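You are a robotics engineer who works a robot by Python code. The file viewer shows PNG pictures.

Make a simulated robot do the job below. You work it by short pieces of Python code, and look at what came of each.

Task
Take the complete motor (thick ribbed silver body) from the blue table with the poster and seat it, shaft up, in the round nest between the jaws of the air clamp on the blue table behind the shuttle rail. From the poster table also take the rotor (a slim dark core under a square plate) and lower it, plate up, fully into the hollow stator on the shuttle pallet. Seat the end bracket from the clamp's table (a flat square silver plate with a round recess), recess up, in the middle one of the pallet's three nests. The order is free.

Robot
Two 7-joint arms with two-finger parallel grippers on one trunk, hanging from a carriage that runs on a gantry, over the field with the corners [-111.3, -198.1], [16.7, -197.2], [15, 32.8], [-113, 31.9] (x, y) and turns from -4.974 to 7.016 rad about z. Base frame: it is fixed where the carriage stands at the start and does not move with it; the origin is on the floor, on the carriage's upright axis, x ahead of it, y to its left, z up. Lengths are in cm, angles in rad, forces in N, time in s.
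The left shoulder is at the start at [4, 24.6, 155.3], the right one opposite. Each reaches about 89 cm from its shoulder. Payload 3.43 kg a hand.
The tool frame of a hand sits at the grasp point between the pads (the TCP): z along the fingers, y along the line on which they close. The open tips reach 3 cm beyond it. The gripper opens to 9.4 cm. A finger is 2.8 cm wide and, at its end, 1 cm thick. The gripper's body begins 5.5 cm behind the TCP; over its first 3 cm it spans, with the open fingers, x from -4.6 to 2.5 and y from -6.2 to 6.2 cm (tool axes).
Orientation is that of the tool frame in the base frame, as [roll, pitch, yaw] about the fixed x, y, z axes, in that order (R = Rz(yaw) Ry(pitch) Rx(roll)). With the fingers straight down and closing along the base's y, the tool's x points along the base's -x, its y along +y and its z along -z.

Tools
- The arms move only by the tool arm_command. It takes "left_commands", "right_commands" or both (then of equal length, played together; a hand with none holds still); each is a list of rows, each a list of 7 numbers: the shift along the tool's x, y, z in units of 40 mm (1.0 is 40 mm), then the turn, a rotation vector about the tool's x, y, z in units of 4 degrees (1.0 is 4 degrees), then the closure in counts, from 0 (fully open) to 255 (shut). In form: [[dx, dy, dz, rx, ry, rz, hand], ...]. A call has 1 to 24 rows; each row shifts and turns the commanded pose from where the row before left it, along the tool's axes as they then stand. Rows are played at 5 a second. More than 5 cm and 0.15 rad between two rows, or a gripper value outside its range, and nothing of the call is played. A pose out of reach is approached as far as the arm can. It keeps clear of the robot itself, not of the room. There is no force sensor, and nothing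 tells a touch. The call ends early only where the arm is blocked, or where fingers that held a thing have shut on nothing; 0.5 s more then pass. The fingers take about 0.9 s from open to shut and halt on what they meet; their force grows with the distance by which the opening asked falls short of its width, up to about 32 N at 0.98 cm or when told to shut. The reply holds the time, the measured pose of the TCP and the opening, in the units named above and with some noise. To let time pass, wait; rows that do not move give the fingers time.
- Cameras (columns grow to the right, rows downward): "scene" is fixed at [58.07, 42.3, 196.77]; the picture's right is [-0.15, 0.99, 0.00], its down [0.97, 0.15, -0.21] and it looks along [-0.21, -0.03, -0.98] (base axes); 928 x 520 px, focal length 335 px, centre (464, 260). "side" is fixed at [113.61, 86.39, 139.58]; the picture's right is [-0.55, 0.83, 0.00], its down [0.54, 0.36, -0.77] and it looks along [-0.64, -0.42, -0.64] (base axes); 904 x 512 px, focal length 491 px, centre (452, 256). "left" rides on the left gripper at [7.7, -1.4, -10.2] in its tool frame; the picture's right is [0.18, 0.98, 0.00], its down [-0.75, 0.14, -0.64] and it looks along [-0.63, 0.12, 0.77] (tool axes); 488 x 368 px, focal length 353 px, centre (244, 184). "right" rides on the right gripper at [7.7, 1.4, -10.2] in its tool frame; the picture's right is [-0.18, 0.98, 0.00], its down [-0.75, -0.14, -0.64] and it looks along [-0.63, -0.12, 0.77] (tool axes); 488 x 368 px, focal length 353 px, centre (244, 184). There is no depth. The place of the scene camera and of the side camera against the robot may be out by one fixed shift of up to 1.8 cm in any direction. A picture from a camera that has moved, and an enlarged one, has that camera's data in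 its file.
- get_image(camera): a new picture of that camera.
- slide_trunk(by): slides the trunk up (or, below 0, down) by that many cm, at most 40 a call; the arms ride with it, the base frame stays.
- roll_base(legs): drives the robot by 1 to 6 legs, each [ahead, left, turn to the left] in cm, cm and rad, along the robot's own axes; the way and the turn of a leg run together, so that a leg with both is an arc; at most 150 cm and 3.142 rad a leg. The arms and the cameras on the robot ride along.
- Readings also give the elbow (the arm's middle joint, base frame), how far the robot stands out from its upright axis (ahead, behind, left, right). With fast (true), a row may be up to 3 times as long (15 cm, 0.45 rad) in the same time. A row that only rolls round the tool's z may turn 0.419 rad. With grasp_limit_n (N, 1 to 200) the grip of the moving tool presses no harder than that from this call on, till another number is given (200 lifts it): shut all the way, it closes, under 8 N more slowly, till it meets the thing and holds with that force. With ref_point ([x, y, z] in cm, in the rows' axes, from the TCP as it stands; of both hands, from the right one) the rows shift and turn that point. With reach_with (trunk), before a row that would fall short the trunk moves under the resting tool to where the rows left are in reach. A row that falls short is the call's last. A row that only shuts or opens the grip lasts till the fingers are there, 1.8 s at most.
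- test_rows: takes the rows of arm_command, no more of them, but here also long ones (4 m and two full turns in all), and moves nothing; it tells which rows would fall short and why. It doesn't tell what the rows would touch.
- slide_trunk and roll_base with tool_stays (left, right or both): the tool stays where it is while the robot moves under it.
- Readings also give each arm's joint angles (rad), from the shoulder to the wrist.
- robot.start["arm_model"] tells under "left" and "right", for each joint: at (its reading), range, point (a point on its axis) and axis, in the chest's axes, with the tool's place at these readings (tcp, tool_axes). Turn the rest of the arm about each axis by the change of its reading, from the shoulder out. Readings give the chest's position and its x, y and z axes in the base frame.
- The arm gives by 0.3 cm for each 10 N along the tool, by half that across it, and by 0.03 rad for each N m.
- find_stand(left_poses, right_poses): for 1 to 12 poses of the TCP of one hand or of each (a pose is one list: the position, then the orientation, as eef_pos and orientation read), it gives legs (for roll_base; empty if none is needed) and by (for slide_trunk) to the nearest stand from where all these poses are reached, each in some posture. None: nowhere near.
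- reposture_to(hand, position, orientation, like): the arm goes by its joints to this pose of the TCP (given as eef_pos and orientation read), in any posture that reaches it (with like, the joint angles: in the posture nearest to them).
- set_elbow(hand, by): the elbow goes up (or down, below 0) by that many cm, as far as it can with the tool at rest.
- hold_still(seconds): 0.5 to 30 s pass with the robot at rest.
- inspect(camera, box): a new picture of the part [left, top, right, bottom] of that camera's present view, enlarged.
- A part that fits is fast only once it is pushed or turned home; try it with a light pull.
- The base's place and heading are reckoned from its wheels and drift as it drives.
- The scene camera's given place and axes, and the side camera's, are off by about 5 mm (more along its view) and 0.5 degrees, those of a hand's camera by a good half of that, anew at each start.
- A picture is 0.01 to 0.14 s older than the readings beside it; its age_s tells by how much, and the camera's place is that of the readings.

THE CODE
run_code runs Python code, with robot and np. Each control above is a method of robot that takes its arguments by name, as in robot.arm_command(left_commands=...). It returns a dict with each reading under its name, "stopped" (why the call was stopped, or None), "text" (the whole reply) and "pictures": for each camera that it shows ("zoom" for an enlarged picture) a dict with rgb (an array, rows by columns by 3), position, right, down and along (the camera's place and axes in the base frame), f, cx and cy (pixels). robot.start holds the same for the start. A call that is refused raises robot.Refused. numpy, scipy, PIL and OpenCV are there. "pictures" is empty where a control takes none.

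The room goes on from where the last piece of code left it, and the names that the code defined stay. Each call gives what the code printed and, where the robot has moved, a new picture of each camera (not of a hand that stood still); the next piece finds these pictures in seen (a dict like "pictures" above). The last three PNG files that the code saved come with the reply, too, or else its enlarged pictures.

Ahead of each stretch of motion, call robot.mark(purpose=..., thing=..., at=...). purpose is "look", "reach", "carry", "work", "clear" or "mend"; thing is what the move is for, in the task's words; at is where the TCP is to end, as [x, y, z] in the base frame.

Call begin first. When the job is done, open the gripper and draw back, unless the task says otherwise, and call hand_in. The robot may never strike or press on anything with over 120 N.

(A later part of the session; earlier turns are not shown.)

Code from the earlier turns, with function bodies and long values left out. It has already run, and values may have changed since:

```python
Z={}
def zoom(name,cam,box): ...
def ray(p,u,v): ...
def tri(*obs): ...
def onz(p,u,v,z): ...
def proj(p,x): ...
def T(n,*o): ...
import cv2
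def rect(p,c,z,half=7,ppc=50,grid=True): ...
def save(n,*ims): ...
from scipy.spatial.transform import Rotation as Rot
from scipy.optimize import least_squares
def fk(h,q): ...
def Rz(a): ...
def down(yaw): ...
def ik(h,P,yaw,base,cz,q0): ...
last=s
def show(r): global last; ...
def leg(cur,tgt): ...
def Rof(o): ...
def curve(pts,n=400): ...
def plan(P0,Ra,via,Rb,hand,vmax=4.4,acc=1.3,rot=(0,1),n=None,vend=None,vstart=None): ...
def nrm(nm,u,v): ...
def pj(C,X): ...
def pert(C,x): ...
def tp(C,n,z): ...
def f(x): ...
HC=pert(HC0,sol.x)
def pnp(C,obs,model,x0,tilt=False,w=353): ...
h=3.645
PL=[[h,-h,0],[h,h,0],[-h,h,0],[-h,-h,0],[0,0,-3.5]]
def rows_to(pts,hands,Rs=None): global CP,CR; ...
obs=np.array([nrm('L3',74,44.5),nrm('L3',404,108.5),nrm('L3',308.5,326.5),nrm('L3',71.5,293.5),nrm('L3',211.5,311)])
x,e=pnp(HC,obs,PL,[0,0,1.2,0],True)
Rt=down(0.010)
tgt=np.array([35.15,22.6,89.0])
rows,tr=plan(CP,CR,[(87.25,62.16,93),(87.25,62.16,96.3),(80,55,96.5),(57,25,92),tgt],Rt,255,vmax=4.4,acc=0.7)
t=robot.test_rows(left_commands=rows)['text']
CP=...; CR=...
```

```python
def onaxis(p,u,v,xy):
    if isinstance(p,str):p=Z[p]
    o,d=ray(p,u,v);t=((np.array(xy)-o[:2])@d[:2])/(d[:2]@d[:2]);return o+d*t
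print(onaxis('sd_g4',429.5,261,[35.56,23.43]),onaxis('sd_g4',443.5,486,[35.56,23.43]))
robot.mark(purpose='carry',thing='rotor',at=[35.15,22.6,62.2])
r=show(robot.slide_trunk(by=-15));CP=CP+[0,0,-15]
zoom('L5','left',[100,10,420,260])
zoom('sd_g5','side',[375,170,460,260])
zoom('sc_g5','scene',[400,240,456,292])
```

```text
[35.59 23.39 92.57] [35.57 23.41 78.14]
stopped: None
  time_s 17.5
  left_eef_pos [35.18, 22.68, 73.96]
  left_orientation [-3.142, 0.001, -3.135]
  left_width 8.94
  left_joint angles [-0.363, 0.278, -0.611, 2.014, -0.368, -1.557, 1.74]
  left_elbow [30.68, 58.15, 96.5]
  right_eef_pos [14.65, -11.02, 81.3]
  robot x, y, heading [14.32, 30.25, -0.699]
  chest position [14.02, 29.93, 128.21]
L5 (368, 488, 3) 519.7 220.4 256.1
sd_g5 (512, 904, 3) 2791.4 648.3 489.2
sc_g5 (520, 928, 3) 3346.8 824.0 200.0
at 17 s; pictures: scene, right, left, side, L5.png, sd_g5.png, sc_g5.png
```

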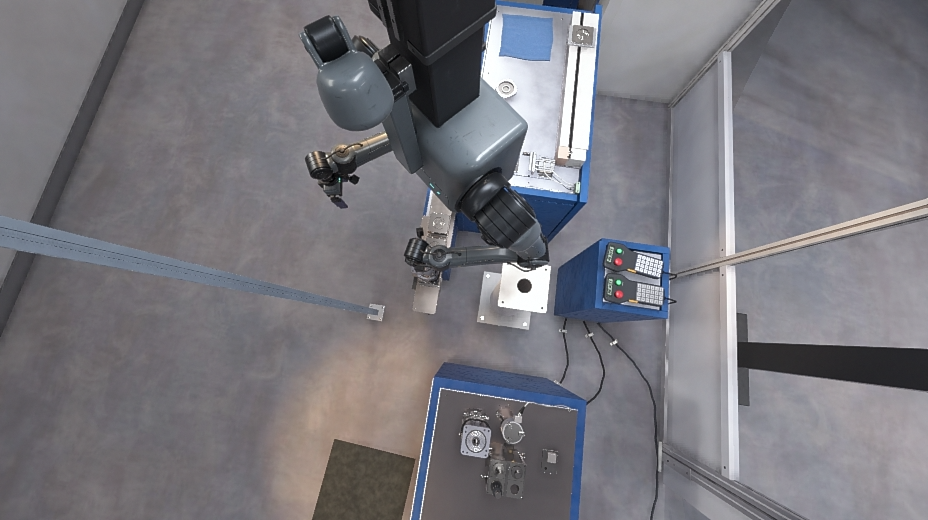

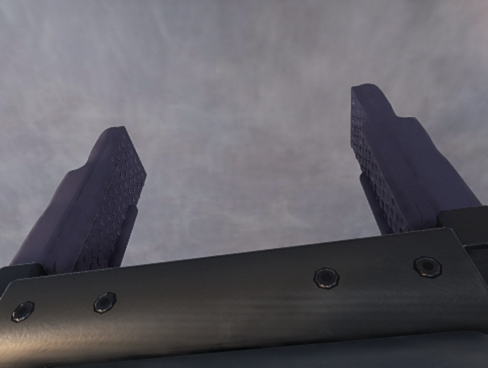

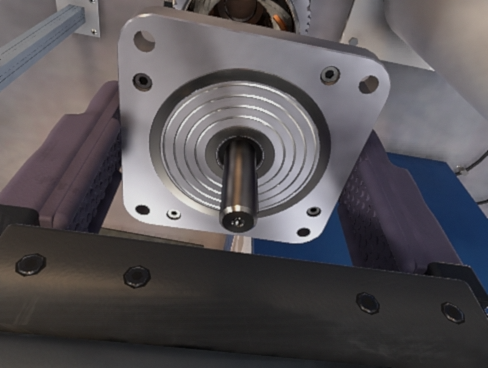

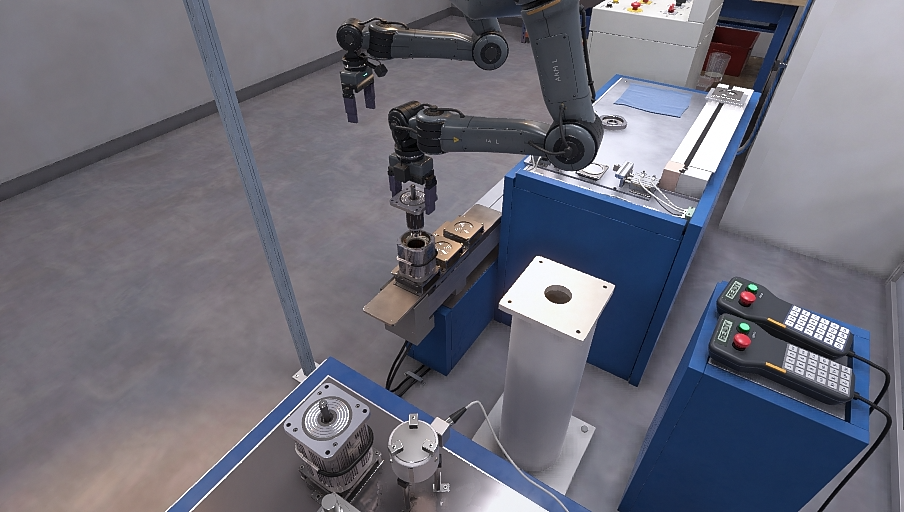

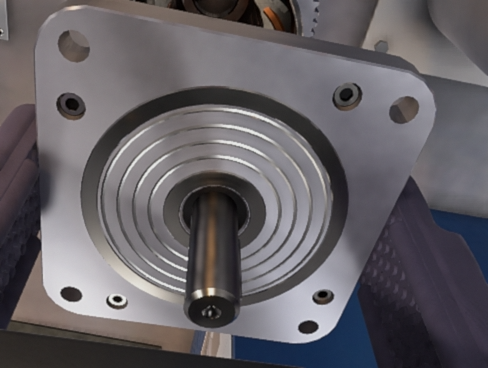

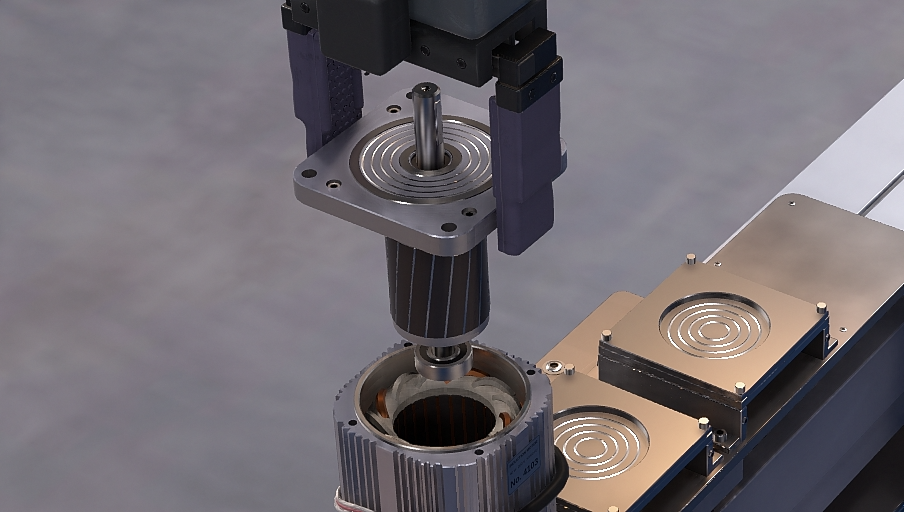

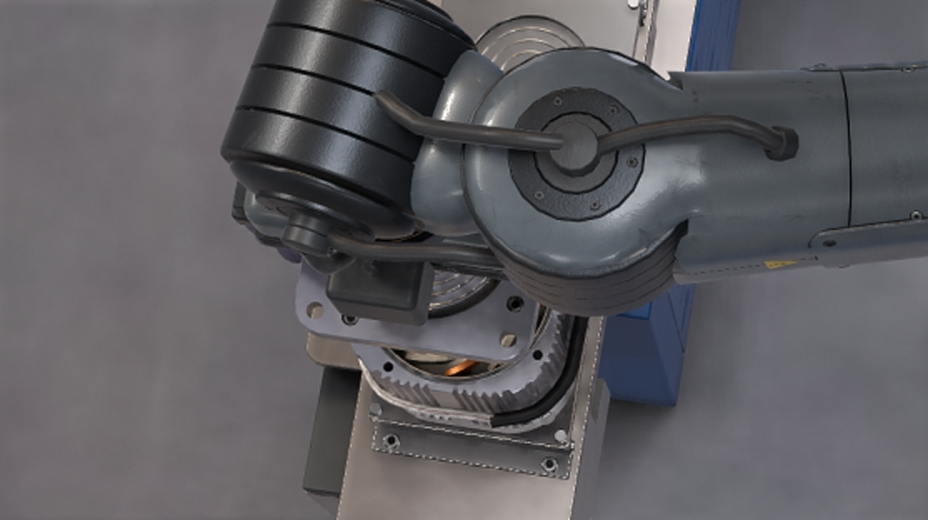

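```python
a=T('+x-y',('sc_g5',315.5,310.5),('sd_g5',309,173.5));b=T('+x+y',('sc_g5',508,340.5),('sd_g5',449,227))
d=b-a;yaw=np.arctan2(-d[0],d[1]);print('yaw',np.degrees(yaw),'centre',(a+b)/2-Rz(yaw)@[h,0,0])
a=T('st +x+y',('sc_g5',538,354.5),('sd_g5',479.5,452.5));b=T('st +x-y',('sc_g5',388,366.5),('sd_g5',352,422.5))
d=a-b;print((a+b)/2+np.array([-d[1],d[0],0])/2)
print(onaxis('sd_g5',426.5,88,[35.56,23.43]),onaxis('sd_g5',443.3,366,[35.56,23.43]),onaxis('sd_g5',444,424,[35.56,23.43]))
im=Z['sd_g5']['rgb'].copy()
def circ(im,p,c,r,col=(255,0,0),n=36):
    t=np.linspace(0,2*np.pi,n,endpoint=False)
    for u,v in proj(p,np.array(c)+np.stack([r*np.cos(t),r*np.sin(t),0*t],1)):
        if 0<=u<im.shape[1] and 0<=v<im.shape[0]:im[int(v),int(u)]=col
circ(im,'sd_g5',[35.6,23.35,61.2],3.6);circ(im,'sd_g5',[35.6,23.35,63.1],1.3,(0,255,0));circ(im,'sd_g5',[35.6,23.35,60.5],2.35,(0,255,255))
save('a',cv2.resize(im[280:500,320:580],None,fx=4,fy=4,interpolation=cv2.INTER_NEAREST))
```

```text
+x-y [39.43 20.13 74.25] [0.15, 0.15]
+x+y [39.43 27.43 74.32] [0.12, 0.12]
yaw 0.010292061652948888 centre [35.79 23.78 74.29]
st +x+y [37.81 27.16 61.17] [0.12, 0.12]
st +x-y [39.26 21.16 61.19] [0.14, 0.14]
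[35.53 23.43 61.18]
[35.57 23.42 77.57] [35.56 23.43 62.97] [35.64 23.33 59.64]
at 17 s; pictures: a.png
```

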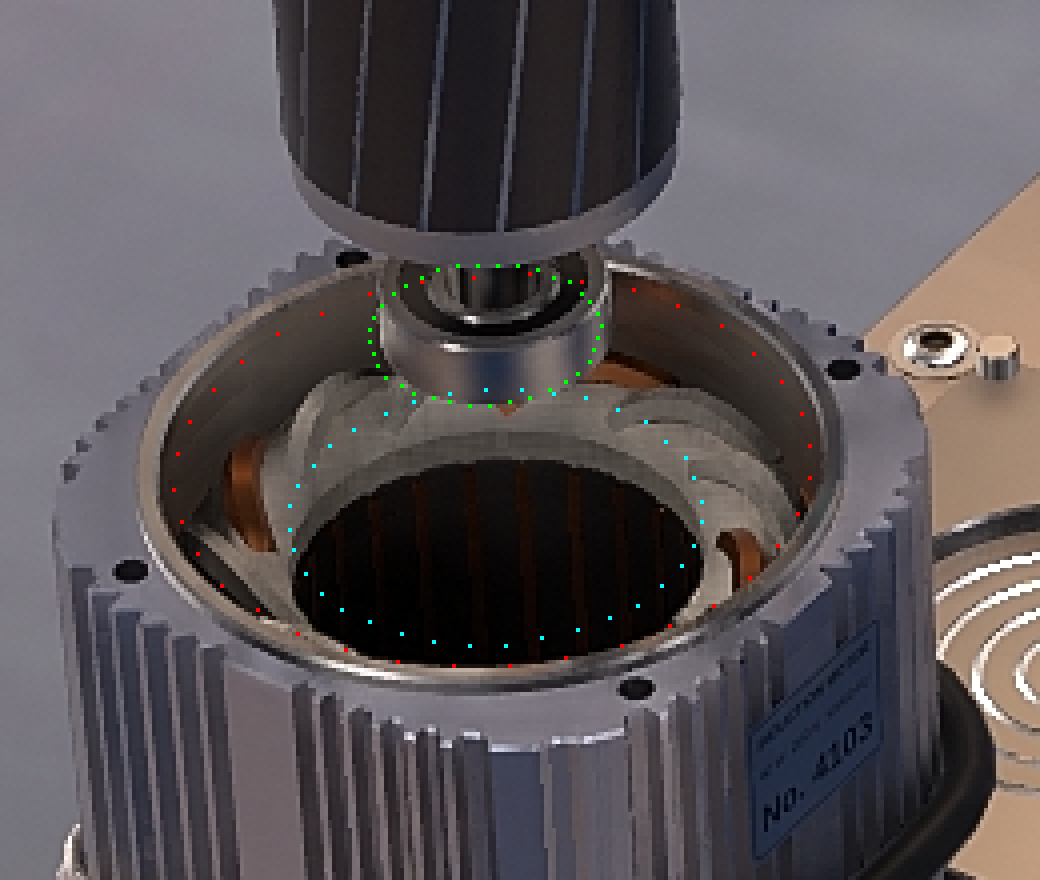

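```python
x,y=CP[0]-0.21,CP[1]-0.30
rows=rows_to([(x+.08,y+.1,73.3),(x,y,72.1),(x,y,70.7),(x,y,69.5),(x,y,68.6),(x,y,67.8),(x,y,67.2)],[255]*7)
robot.mark(purpose='carry',thing='rotor',at=[x,y,61.9])
r=show(robot.arm_command(left_commands=rows));print(CP)
zoom('L6','left',[100,10,420,260])
zoom('sd_g6','side',[375,180,460,270])
zoom('sc_g6','scene',[400,240,456,292])
```

```text
stopped: None
  time_s 19.2
  left_eef_pos [35.32, 22.03, 68.43]
  left_orientation [3.128, -0.007, -3.132]
  left_width 9.02
  left_joint angles [-0.278, 0.291, -0.689, 1.817, -0.328, -1.428, 1.772]
  left_elbow [32.85, 56.55, 95.74]
  right_eef_pos [14.81, -10.95, 81.26]
  robot x, y, heading [14.32, 30.25, -0.699]
  chest position [14.07, 30.03, 128.51]
[34.94 22.3  67.2 ]
L6 (368, 488, 3) 519.7 220.4 256.1
sd_g6 (512, 904, 3) 2791.4 648.3 432.4
sc_g6 (520, 928, 3) 3346.8 824.0 200.0
at 19 s; pictures: scene, left, side, L6.png, sd_g6.png, sc_g6.png
```

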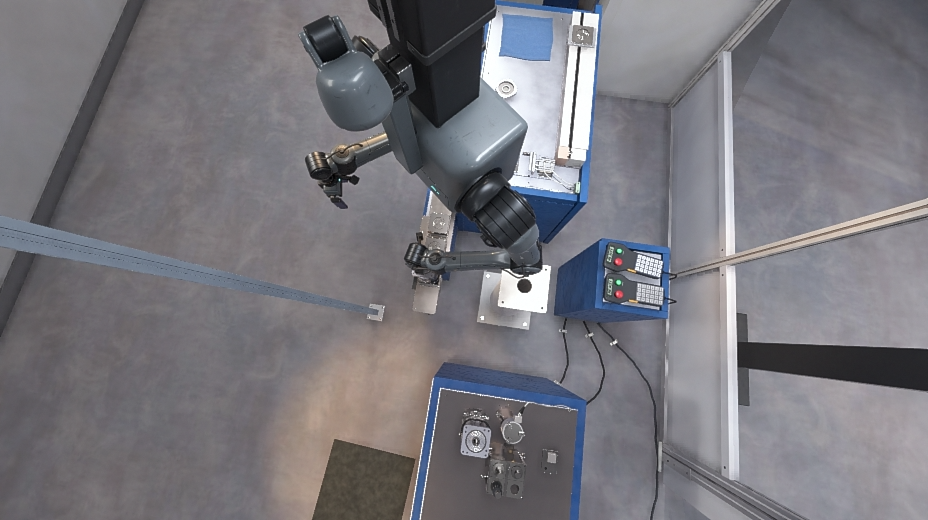

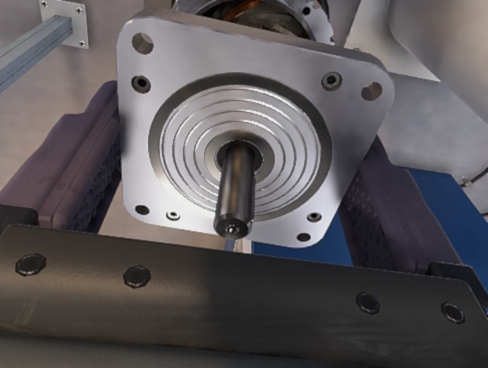

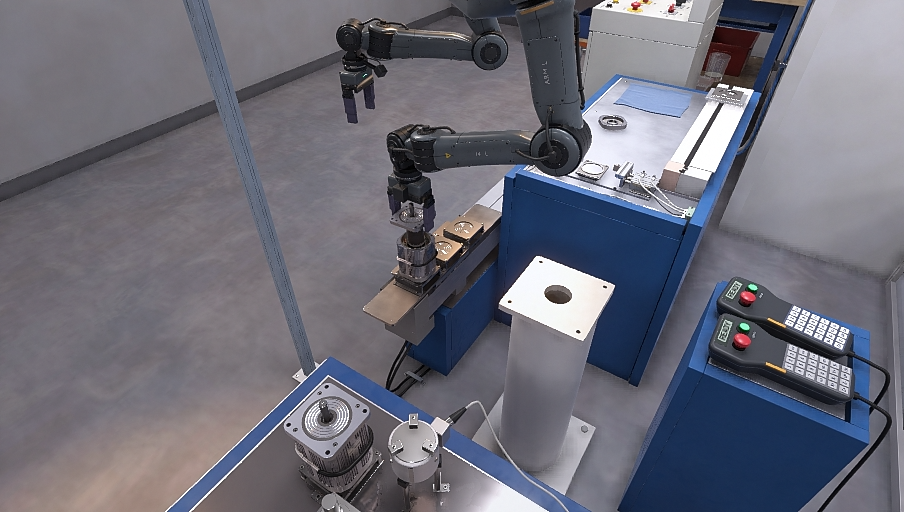

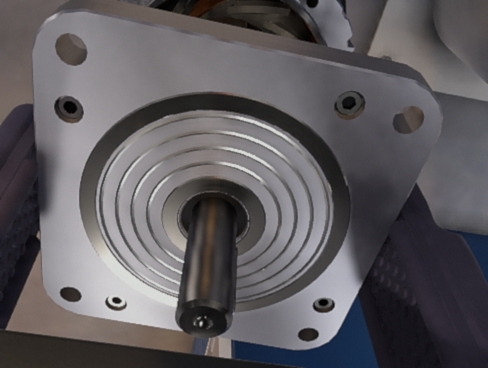

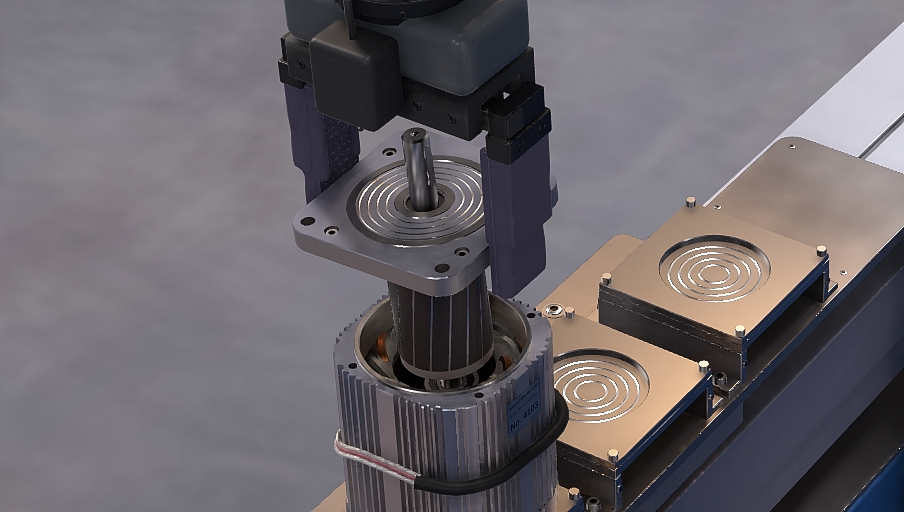

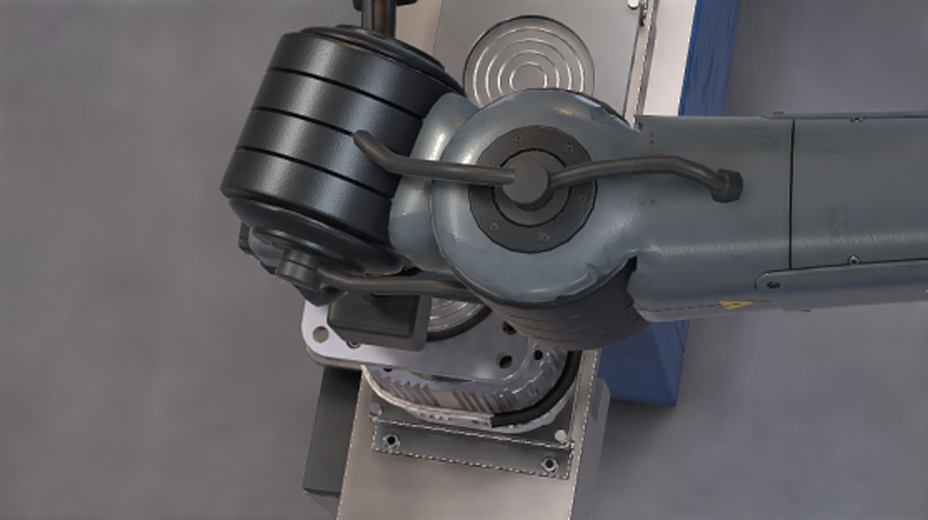

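```python
obs=np.array([nrm('L6',70.5,49),nrm('L6',408.5,119.5),nrm('L6',308.5,334.5),nrm('L6',70.5,294),nrm('L6',203,322)])
x,e=pnp(HC,obs,PL,[0,0,1.2,0],True);print(x[:3],np.degrees(x[3:]),e)
a=T('+x-y',('sc_g6',320.5,334),('sd_g6',307.5,221));b=T('+x+y',('sc_g6',505,361),('sd_g6',442,268))
zoom('sd_g6b','side',[395,222,440,256])
zoom('L6b','left',[160,0,350,70])
```

```text
[ 0.08 -0.01  0.93] [ 0.08 -2.52  1.38] [ 0.2  -0.04 -0.04 -0.15 -0.04 -0.1   0.01  0.1  -0.14  0.18]
+x-y [39.45 19.49 68.62] [0.14, 0.14]
+x+y [39.45 26.81 69.1 ] [0.14, 0.14]
sd_g6b (512, 904, 3) 7389.1 971.5 512.0
L6b (368, 488, 3) 906.8 215.7 472.6
at 19 s; pictures: sd_g6b.png, L6b.png
```

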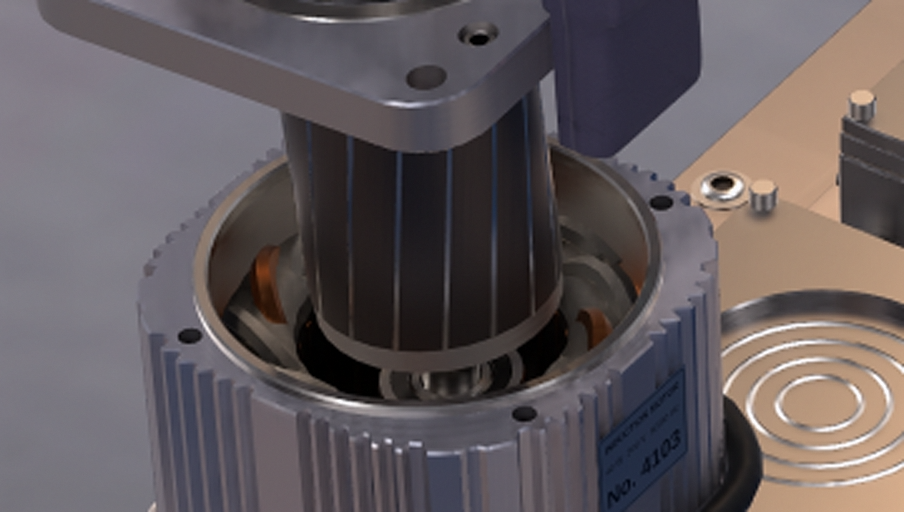

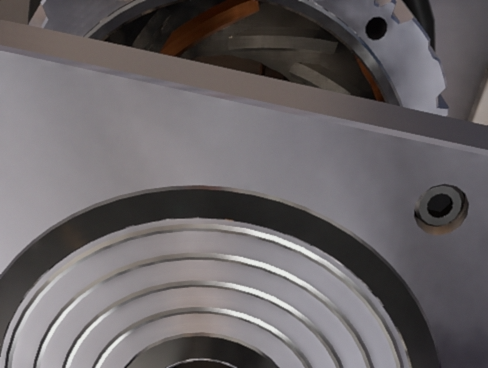

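```python
x,y=CP[:2]
rows=rows_to([(x,y,68.2),(x,y,69.0),(x,y,69.5)],[255]*3)
robot.mark(purpose='mend',thing='rotor',at=[x,y,69.5])
r=show(robot.arm_command(left_commands=rows));print(CP)
zoom('L7','left',[100,10,420,260])
zoom('sd_g7','side',[385,196,448,256])
zoom('sc_g7','scene',[408,258,448,288])
```

```text
stopped: None
  time_s 20.3
  left_eef_pos [34.97, 22.32, 69.45]
  left_orientation [3.138, -0.001, -3.13]
  left_width 8.96
  left_joint angles [-0.29, 0.309, -0.696, 1.862, -0.314, -1.44, 1.773]
  left_elbow [32.98, 57.14, 96.11]
  right_eef_pos [14.65, -11.03, 81.28]
  robot x, y, heading [14.32, 30.25, -0.699]
  chest position [13.92, 30.15, 128.27]
[34.94 22.3  69.5 ]
L7 (368, 488, 3) 519.7 220.4 256.1
sd_g7 (512, 904, 3) 4187.2 754.9 512.0
sc_g7 (520, 928, 3) 5354.8 1040.0 52.0
at 20 s; pictures: scene, left, side, L7.png, sd_g7.png, sc_g7.png
```

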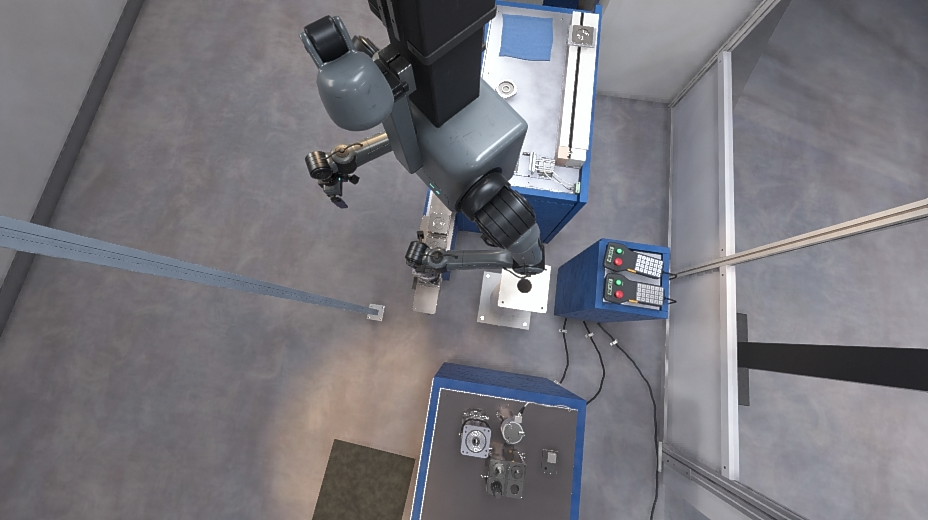

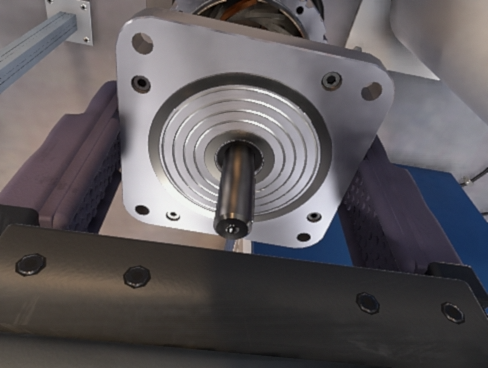

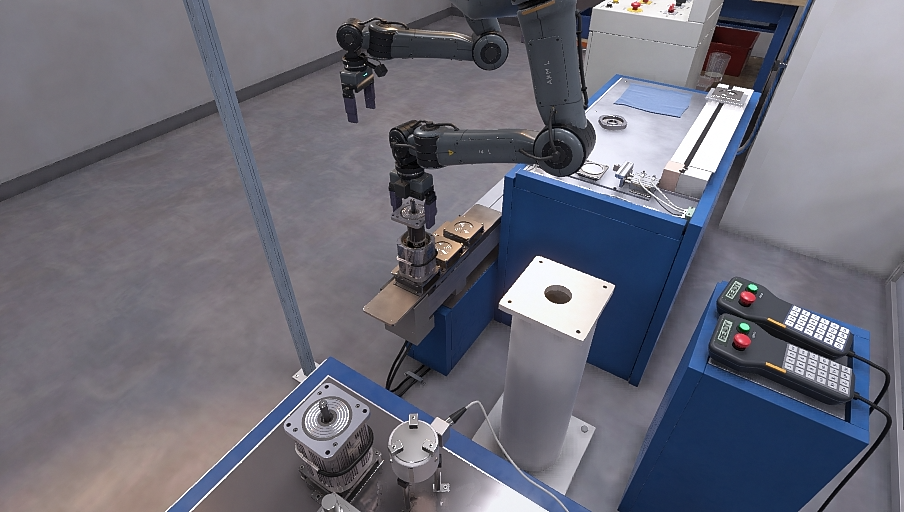

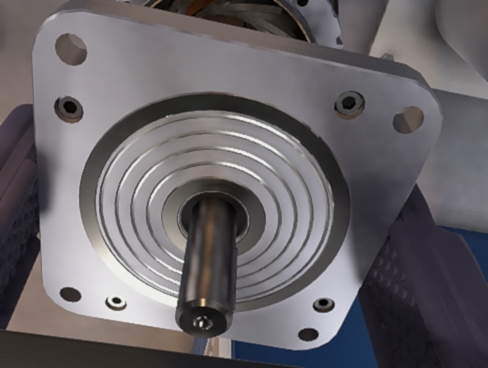

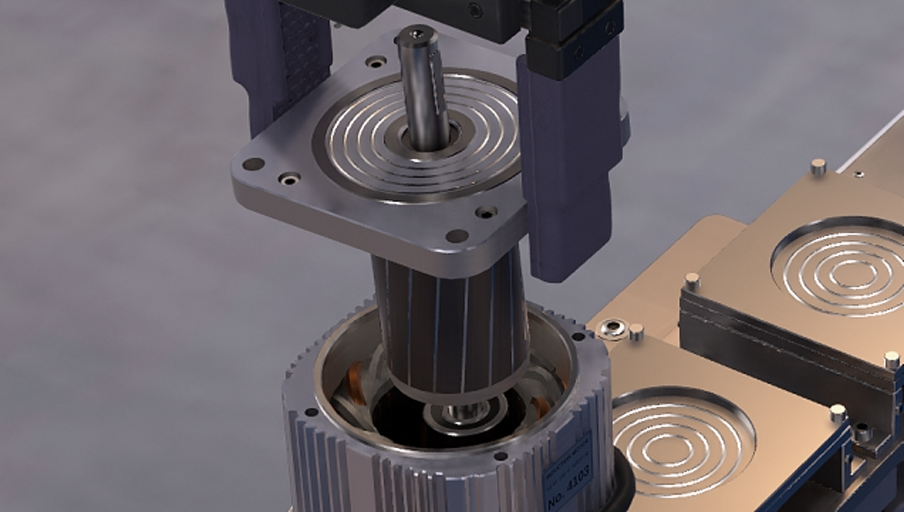

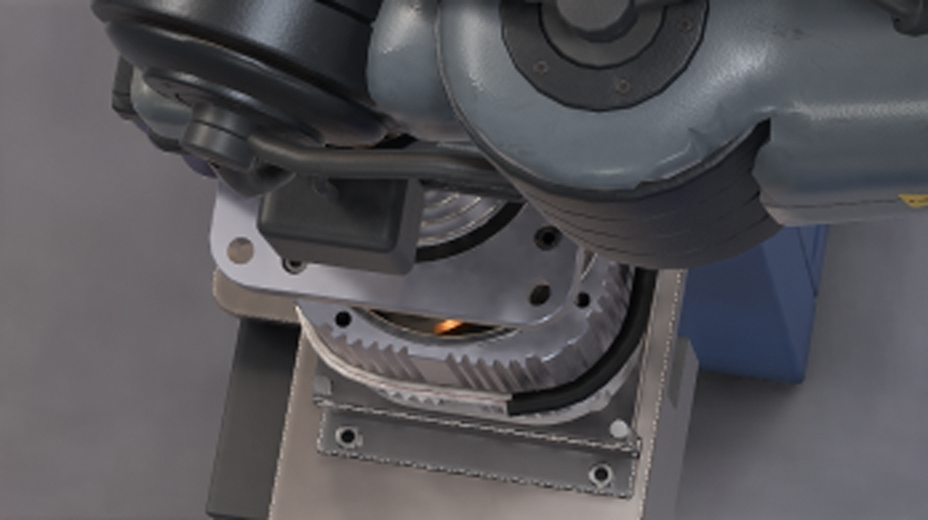

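```python
def fit(obs,x0,off,free_tilt=True):
    def g(x):
        R=Rot.from_rotvec([x[4],x[5],0]).as_matrix()@Rz(x[3])
        e=[(proj(nm,R@np.array(m,float)+x[:3]+off[nm[:2]])-[u,v])*3000/Z[nm]['f'] for nm,u,v,m in obs]
        return np.r_[np.concatenate(e),x[4:6]*(0.01 if free_tilt else 1e4)]
    r=least_squares(g,np.r_[x0,0,0]);return r.x,r.fun
lat=np.array([-0.63,0.777,0]);off={'sc':lat*0.128,'sd':-lat*0.128}
A,B=2.27,3.69
st=[('sc_g7',583,300,(A,B,0)),('sc_g7',343,318.5,(B,-A,0)),('sd_g7',501,457,(A,B,0)),('sd_g7',311.5,412,(B,-A,0)),('sd_g7',578.5,336.5,(-B,A,0)),
('sc_nest',363.5,351,(-A,-B,0)),('sd_nest',270,124,(-A,-B,0)),('sc_nest',460,344,(-B,A,0))]
xs,e=fit(st,[35.5,23.4,61.2,0],off,False);print('stator',xs[:3],np.degrees(xs[3:]),e)
ro=[('sc_g7',239.5,250.5,(h,-h,0)),('sc_g7',539,294,(h,h,0)),('sc_g7',547.5,238,(A,B,0)),('sd_g7',253.5,164,(h,-h,0)),('sd_g7',456.5,236,(h,h,0)),('sd_g7',289.5,178.5,(B,-A,0)),('sd_g7',486,212,(A,B,0)),('sd_g7',375.5,62,(-A,-B,0)),('sd_g7',417,34,(0,0,3.5))]
xr,e=fit(ro,[35.5,23.4,70,0],off);print('rotor',xr[:3],np.degrees(xr[3:]),e)
Rr=Rot.from_rotvec([xr[4],xr[5],0]).as_matrix()
for dz in (8.3,8.6,10.0,10.3):
    X=xr[:3]+Rr@[0,0,-dz];print(dz,X,proj('sd_g7',X+off['sd']))
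print(proj('sd_g7',xs[:3]+off['sd']+[0,0,-1.5]))
obs=np.array([nrm('L7',70.5,49),nrm('L7',408.5,119.5),nrm('L7',308.5,334.5),nrm('L7',70.5,294.5),nrm('L7',203.5,322)])
xh,e=pnp(HC,obs,PL,[0,0,1.2,0],True);print(xh[:3],np.degrees(xh[3:]),e)
Rm=Rof(last['left_orientation']);ax=Rm@Rot.from_rotvec([xh[4],xh[5],0]).as_matrix()@[0,0,-1];print('up axis by hand cam',ax*100,'by fixed',Rr[:,2]*100)
ro5=[('sc_g5',315.5,310.5,(h,-h,0)),('sd_g5',309,173.5,(h,-h,0)),('sc_g5',508,340.5,(h,h,0)),('sd_g5',449,227,(h,h,0)),('sd_g5',426.5,88,(0,0,3.5)),('sd_g5',394,108.5,(-A,-B,0)),('sd_g5',334,184,(B,-A,0)),('sd_g5',469.5,211.5,(A,B,0))]
x5,e=fit(ro5,[35.5,23.4,70,0],off);print('rotor5',x5[:3],np.degrees(x5[3:]),e)
```

```text
stator [35.56 23.45 61.2 ] [ 0.17 -0.    0.  ] [-0.69 -0.41  0.01  0.1  -0.18 -0.7   0.29 -0.24 -0.34  0.42  0.74  0.67 -0.    0.44  0.21 -0.35 -0.01  0.01]
rotor [35.56 23.37 69.96] [0.39 2.65 1.75] [ 0.11  0.77 -1.29 -0.13  0.21 -0.09 -0.1  -0.02  0.07  0.48  0.27 -0.23  0.49 -0.16  0.34  0.04 -0.02 -0.19  0.    0.  ]
8.3 [35.3  23.75 61.67] [458.82 360.82]
8.6 [35.29 23.76 61.37] [459.82 368.63]
10.0 [35.25 23.83 59.97] [464.44 404.75]
10.3 [35.24 23.84 59.67] [465.42 412.42]
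[448.76 412.64]
[ 0.08 -0.01  0.92] [ 0.1  -2.39  1.29] [ 0.25  0.03 -0.03 -0.23 -0.02 -0.06 -0.07  0.03 -0.15  0.21]
up axis by hand cam [ 2.41 -4.51 99.87] by fixed [ 3.06 -4.62 99.85]
rotor5 [35.79 23.77 74.31] [0.18 0.2  0.47] [-0.56  0.54  0.43 -0.29  0.15 -0.27 -0.2   0.3  -0.51  0.04  0.17  0.21  0.5  -0.31  0.07  0.01  0.    0.  ]
at 20 s; pictures: none, as the robot has not moved
```

```python
def upright(ax):
    ax=np.array(ax,float);ax/=np.linalg.norm(ax);v=np.cross(ax,[0,0,1]);return Rot.from_rotvec(v/np.linalg.norm(v)*np.arcsin(np.linalg.norm(v))).as_matrix()
dR=upright([0.025,-0.0457,1]);pc=CP+CR@xh[:3]
Rn=dR@CR;Pn=pc+[0.04,0.07,-0.5]-Rn@xh[:3]
rows,_=plan(CP,CR,[Pn],Rn,255,n=3)
robot.mark(purpose='mend',thing='rotor',at=list(map(float,Pn)))
r=show(robot.arm_command(left_commands=rows));CP,CR=Pn,Rn;print(CP,Rot.from_matrix(CR).as_euler('xyz').tolist())
zoom('sd_g8','side',[385,196,448,256])
zoom('sc_g8','scene',[408,258,448,288])
```

```text
stopped: None
  time_s 21.3
  left_eef_pos [35.02, 22.44, 69.0]
  left_orientation [-3.1, 0.021, -3.129]
  left_width 8.96
  left_joint angles [-0.264, 0.375, -0.768, 1.871, -0.269, -1.374, 1.815]
  left_elbow [35.01, 58.13, 96.63]
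  right_eef_pos [14.62, -11.03, 81.26]
  robot x, y, heading [14.32, 30.25, -0.699]
  chest position [13.9, 30.15, 128.28]
[34.96 22.41 69.  ] [-3.0956772366552783, 0.02451098257507689, -3.131029810551176]
sd_g8 (512, 904, 3) 4187.2 754.9 512.0
sc_g8 (520, 928, 3) 5354.8 1040.0 52.0
at 21 s; pictures: scene, left, side, sd_g8.png, sc_g8.png
```

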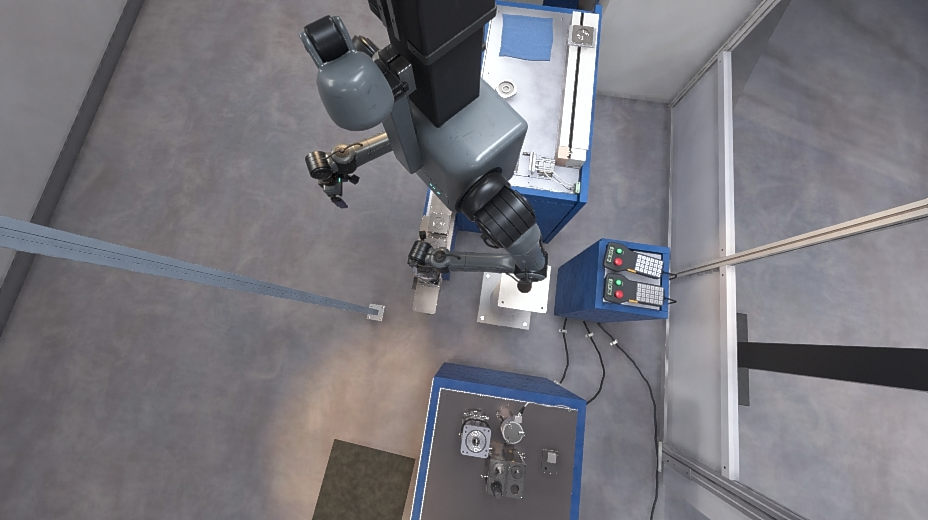

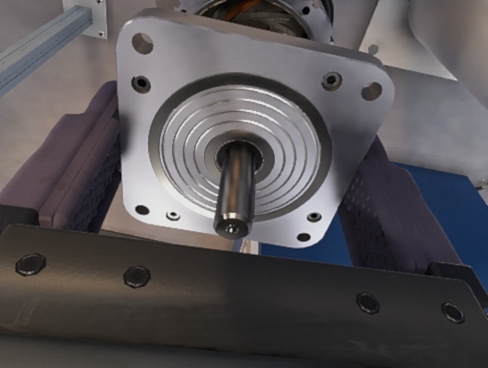

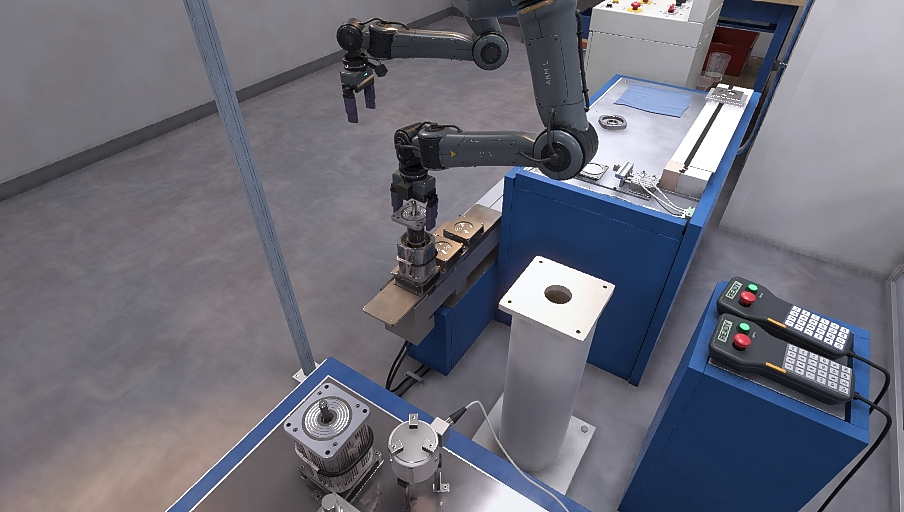

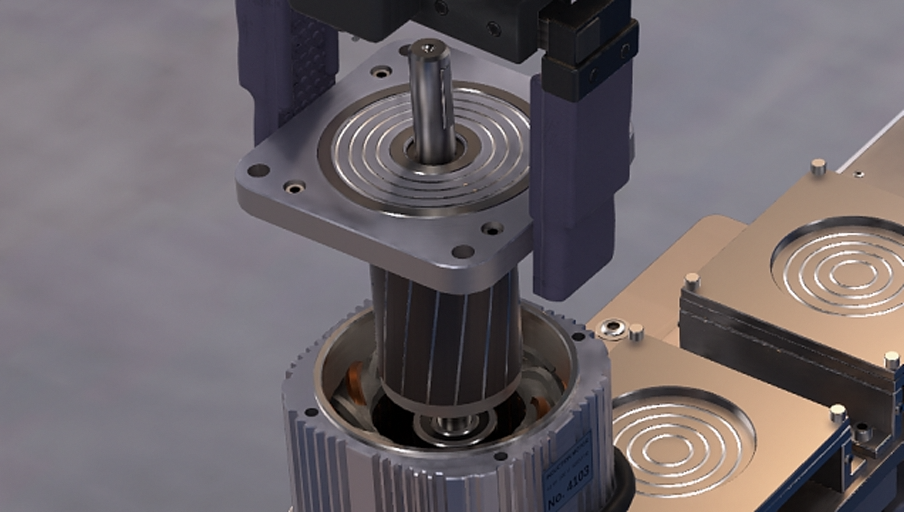

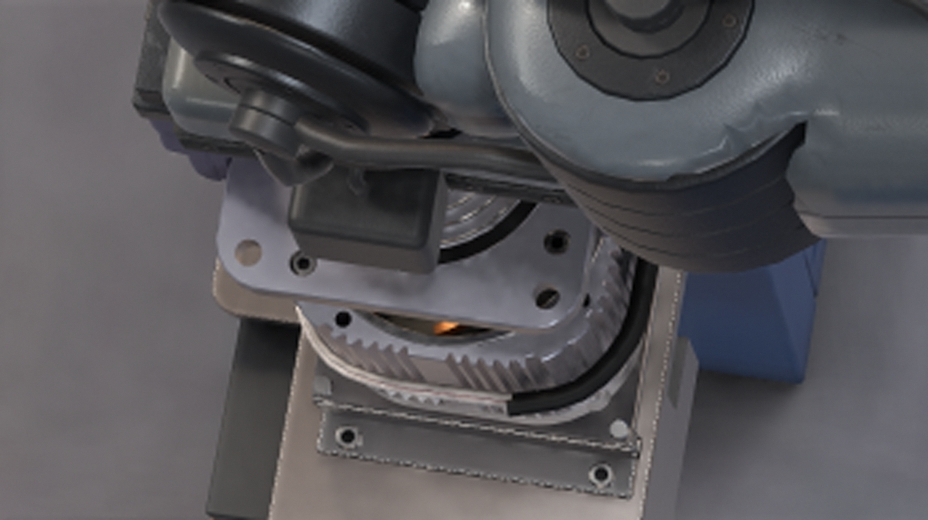

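```python
ro=[('sc_g8',248.5,253,(h,-h,0)),('sc_g8',546.5,298,(h,h,0)),('sc_g8',555.5,242,(A,B,0)),('sc_g8',303.5,263,(B,-A,0)),('sd_g8',258.5,170.5,(h,-h,0)),('sd_g8',462.5,251.5,(h,h,0)),('sd_g8',294.5,187,(B,-A,0)),('sd_g8',492,228.5,(A,B,0)),('sd_g8',381,71.5,(-A,-B,0)),('sd_g8',428,47.5,(0,0,3.5)),('sd_g8',455,422.5,(0,0,-10.25))]
xr,e=fit(ro,[35.5,23.4,70,0],off);print('rotor',xr[:3],np.degrees(xr[3:]),e)
Rr=Rot.from_rotvec([xr[4],xr[5],0]).as_matrix()
for dz in (8.8,11):print(xr[:3]+Rr@[0,0,-dz])
zoom('sd_g8b','side',[402,232,432,254])
print(proj('sd_g8b',xs[:3]+off['sd']+[0,0,-1.0]),proj('sd_g8b',xs[:3]+off['sd']+[0,0,-2.0]))
```

```text
rotor [35.54 23.53 69.55] [0.36 0.28 0.55] [-0.69  0.35 -0.64 -0.26  0.65  0.   -0.24  0.4  -0.1   0.06 -0.09  0.48  0.41 -0.41  0.32 -0.29  0.16  0.3   0.17 -0.05  0.13 -0.11  0.    0.  ]
[35.46 23.57 60.75]
[35.44 23.58 58.55]
sd_g8b (512, 904, 3) 7850.9 1012.0 464.0
[436.55 253.66] [439.44 301.63]
at 21 s; pictures: sd_g8b.png
```

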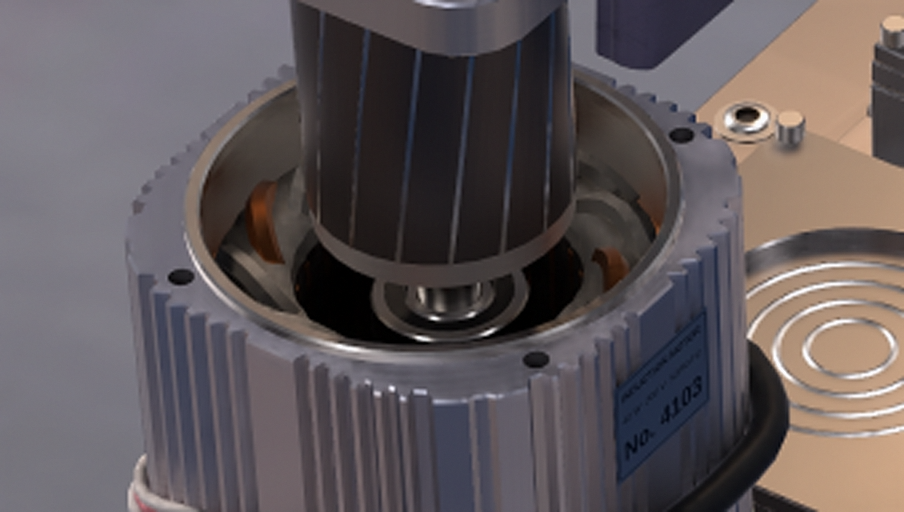

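```python
dR=upright([0.0046,-0.0049,1]);Rn=dR@CR
x,y=CP[0]+0.07,CP[1]-0.09
rows=rows_to([(x,y,68.95),(x,y,68.85),(x,y,68.65),(x,y,68.4),(x,y,68.15),(x,y,67.9)],[255]*6,[Rn]*6)
robot.mark(purpose='carry',thing='rotor',at=[x,y,61.7])
r=show(robot.arm_command(left_commands=rows));print(CP,Rot.from_matrix(CR).as_euler('xyz').tolist())
zoom('sd_g9','side',[385,196,448,256])
zoom('sc_g9','scene',[408,258,448,288])
```

```text
stopped: None
  time_s 22.8
  left_eef_pos [35.05, 22.38, 67.88]
  left_orientation [-3.095, 0.031, -3.129]
  left_width 8.96
  left_joint angles [-0.232, 0.393, -0.815, 1.833, -0.237, -1.335, 1.827]
  left_elbow [36.03, 58.04, 96.53]
  right_eef_pos [14.63, -11.02, 81.25]
  robot x, y, heading [14.32, 30.25, -0.699]
  chest position [13.91, 30.16, 128.28]
[35.03 22.32 67.9 ] [-3.090726923499754, 0.029058581780674553, -3.1308972327320053]
sd_g9 (512, 904, 3) 4187.2 754.9 512.0
sc_g9 (520, 928, 3) 5354.8 1040.0 52.0
at 23 s; pictures: scene, left, side, sd_g9.png, sc_g9.png
```

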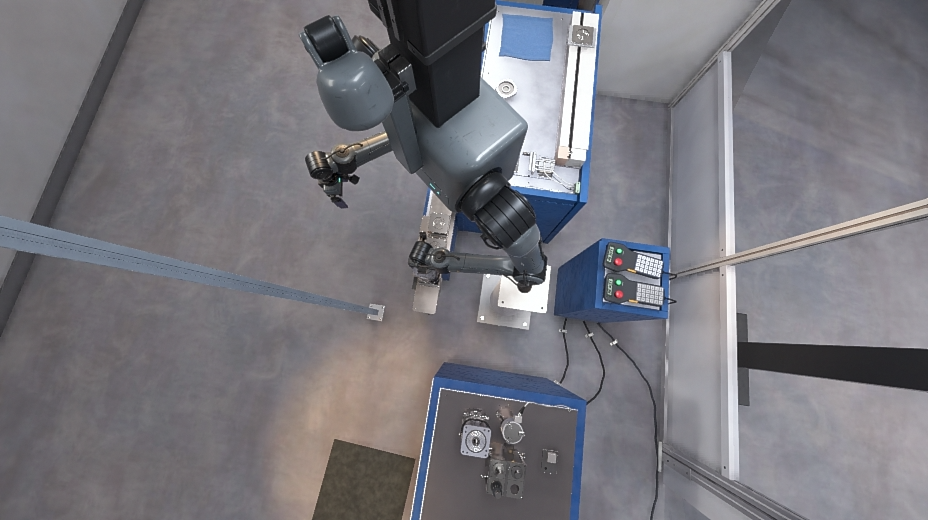

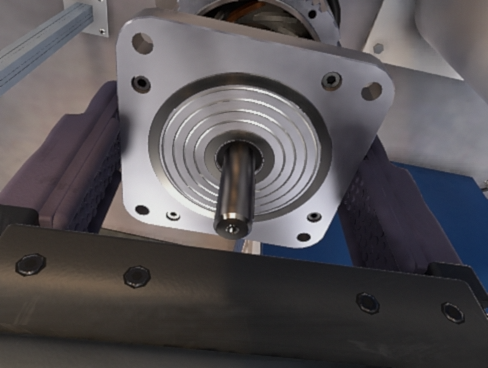

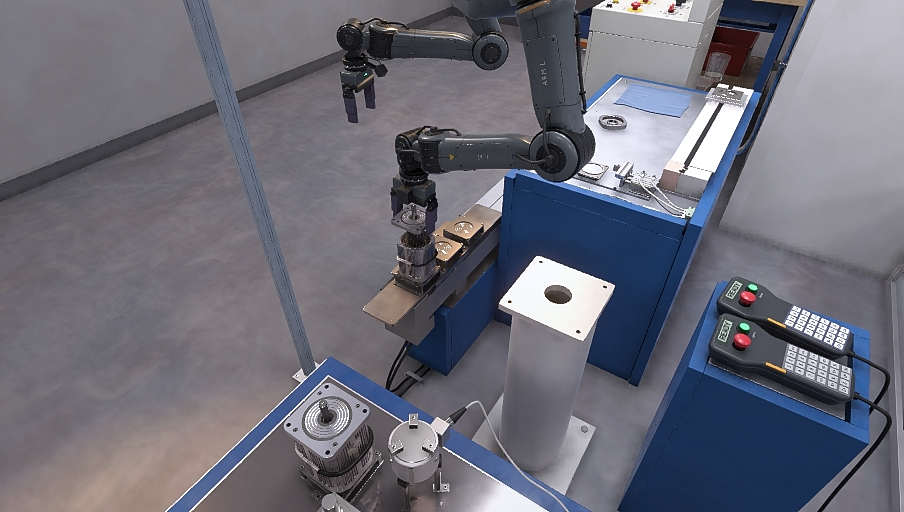

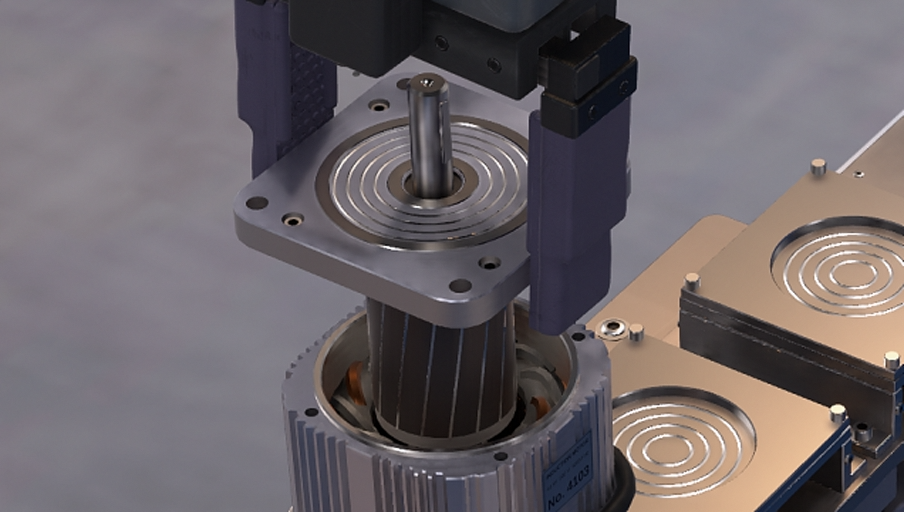

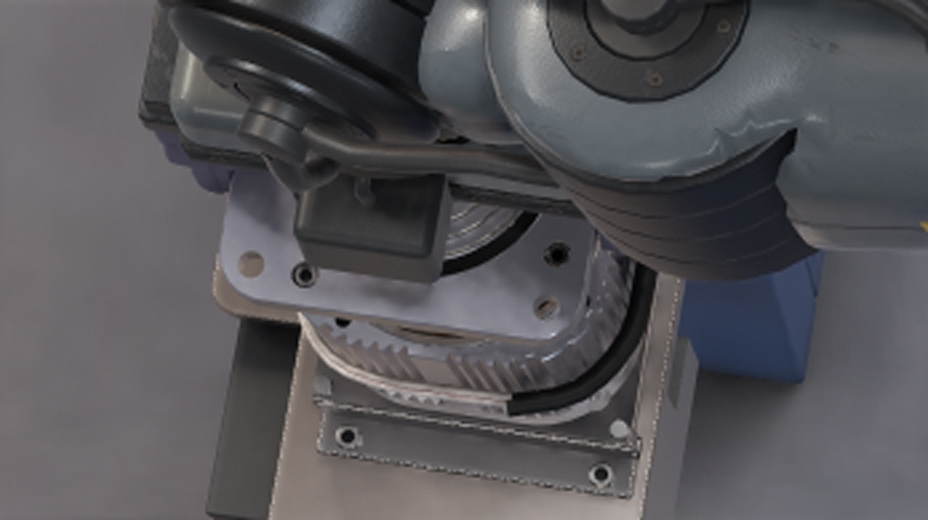

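```python
ro=[('sc_g9',251,264,(h,-h,0)),('sc_g9',546,307.5,(h,h,0)),('sc_g9',557,253.5,(A,B,0)),('sc_g9',305,274,(B,-A,0)),('sd_g9',256.5,203,(h,-h,0)),('sd_g9',459.5,285.5,(h,h,0)),('sd_g9',293,219.5,(B,-A,0)),('sd_g9',489.5,262.5,(A,B,0)),('sd_g9',379,105.5,(-A,-B,0)),('sd_g9',426.5,82,(0,0,3.5))]
xr,e=fit(ro,[35.5,23.4,70,0],off);print('rotor',xr[:3],np.degrees(xr[3:]),e)
dx=np.clip(35.595-xr[0],-.06,.06);dy=np.clip(23.45-xr[1],-.06,.06)
x,y=CP[0]+dx*.7,CP[1]+dy*.7
zs=[67.5,66.9,66.1,65.3,64.5,63.8,63.2,62.8,62.5,62.25,62.0,61.75]
rows=rows_to([(x,y,z) for z in zs],[255]*len(zs))
robot.mark(purpose='carry',thing='rotor',at=[x,y,61.7])
r=show(robot.arm_command(left_commands=rows));print(CP,Rot.from_matrix(CR).as_euler('xyz').tolist())
zoom('sd_g10','side',[385,220,448,280])
zoom('sc_g10','scene',[408,258,448,288])
```

```text
rotor [35.63 23.43 68.37] [0.39 0.09 0.09] [-0.76  0.32 -0.38  0.35 -0.25 -0.2   0.    0.32  0.34  0.19  0.24  0.24  0.35 -0.15  0.18 -0.37  0.15 -0.04  0.22  0.06  0.    0.  ]
stopped: None
  time_s 25.5
  left_eef_pos [35.16, 22.28, 63.0]
  left_orientation [-3.133, 0.012, -3.136]
  left_width 8.96
  left_joint angles [-0.175, 0.346, -0.841, 1.648, -0.253, -1.255, 1.84]
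  left_elbow [36.28, 55.66, 95.65]
  right_eef_pos [14.68, -10.99, 81.28]
  robot x, y, heading [14.32, 30.25, -0.699]
  chest position [14.06, 30.01, 128.42]
[35.01 22.33 61.75] [-3.090726923499754, 0.029058581780674553, -3.1308972327320053]
sd_g10 (512, 904, 3) 4187.2 754.9 307.2
sc_g10 (520, 928, 3) 5354.8 1040.0 52.0
at 26 s; pictures: scene, left, side, sd_g10.png, sc_g10.png
```

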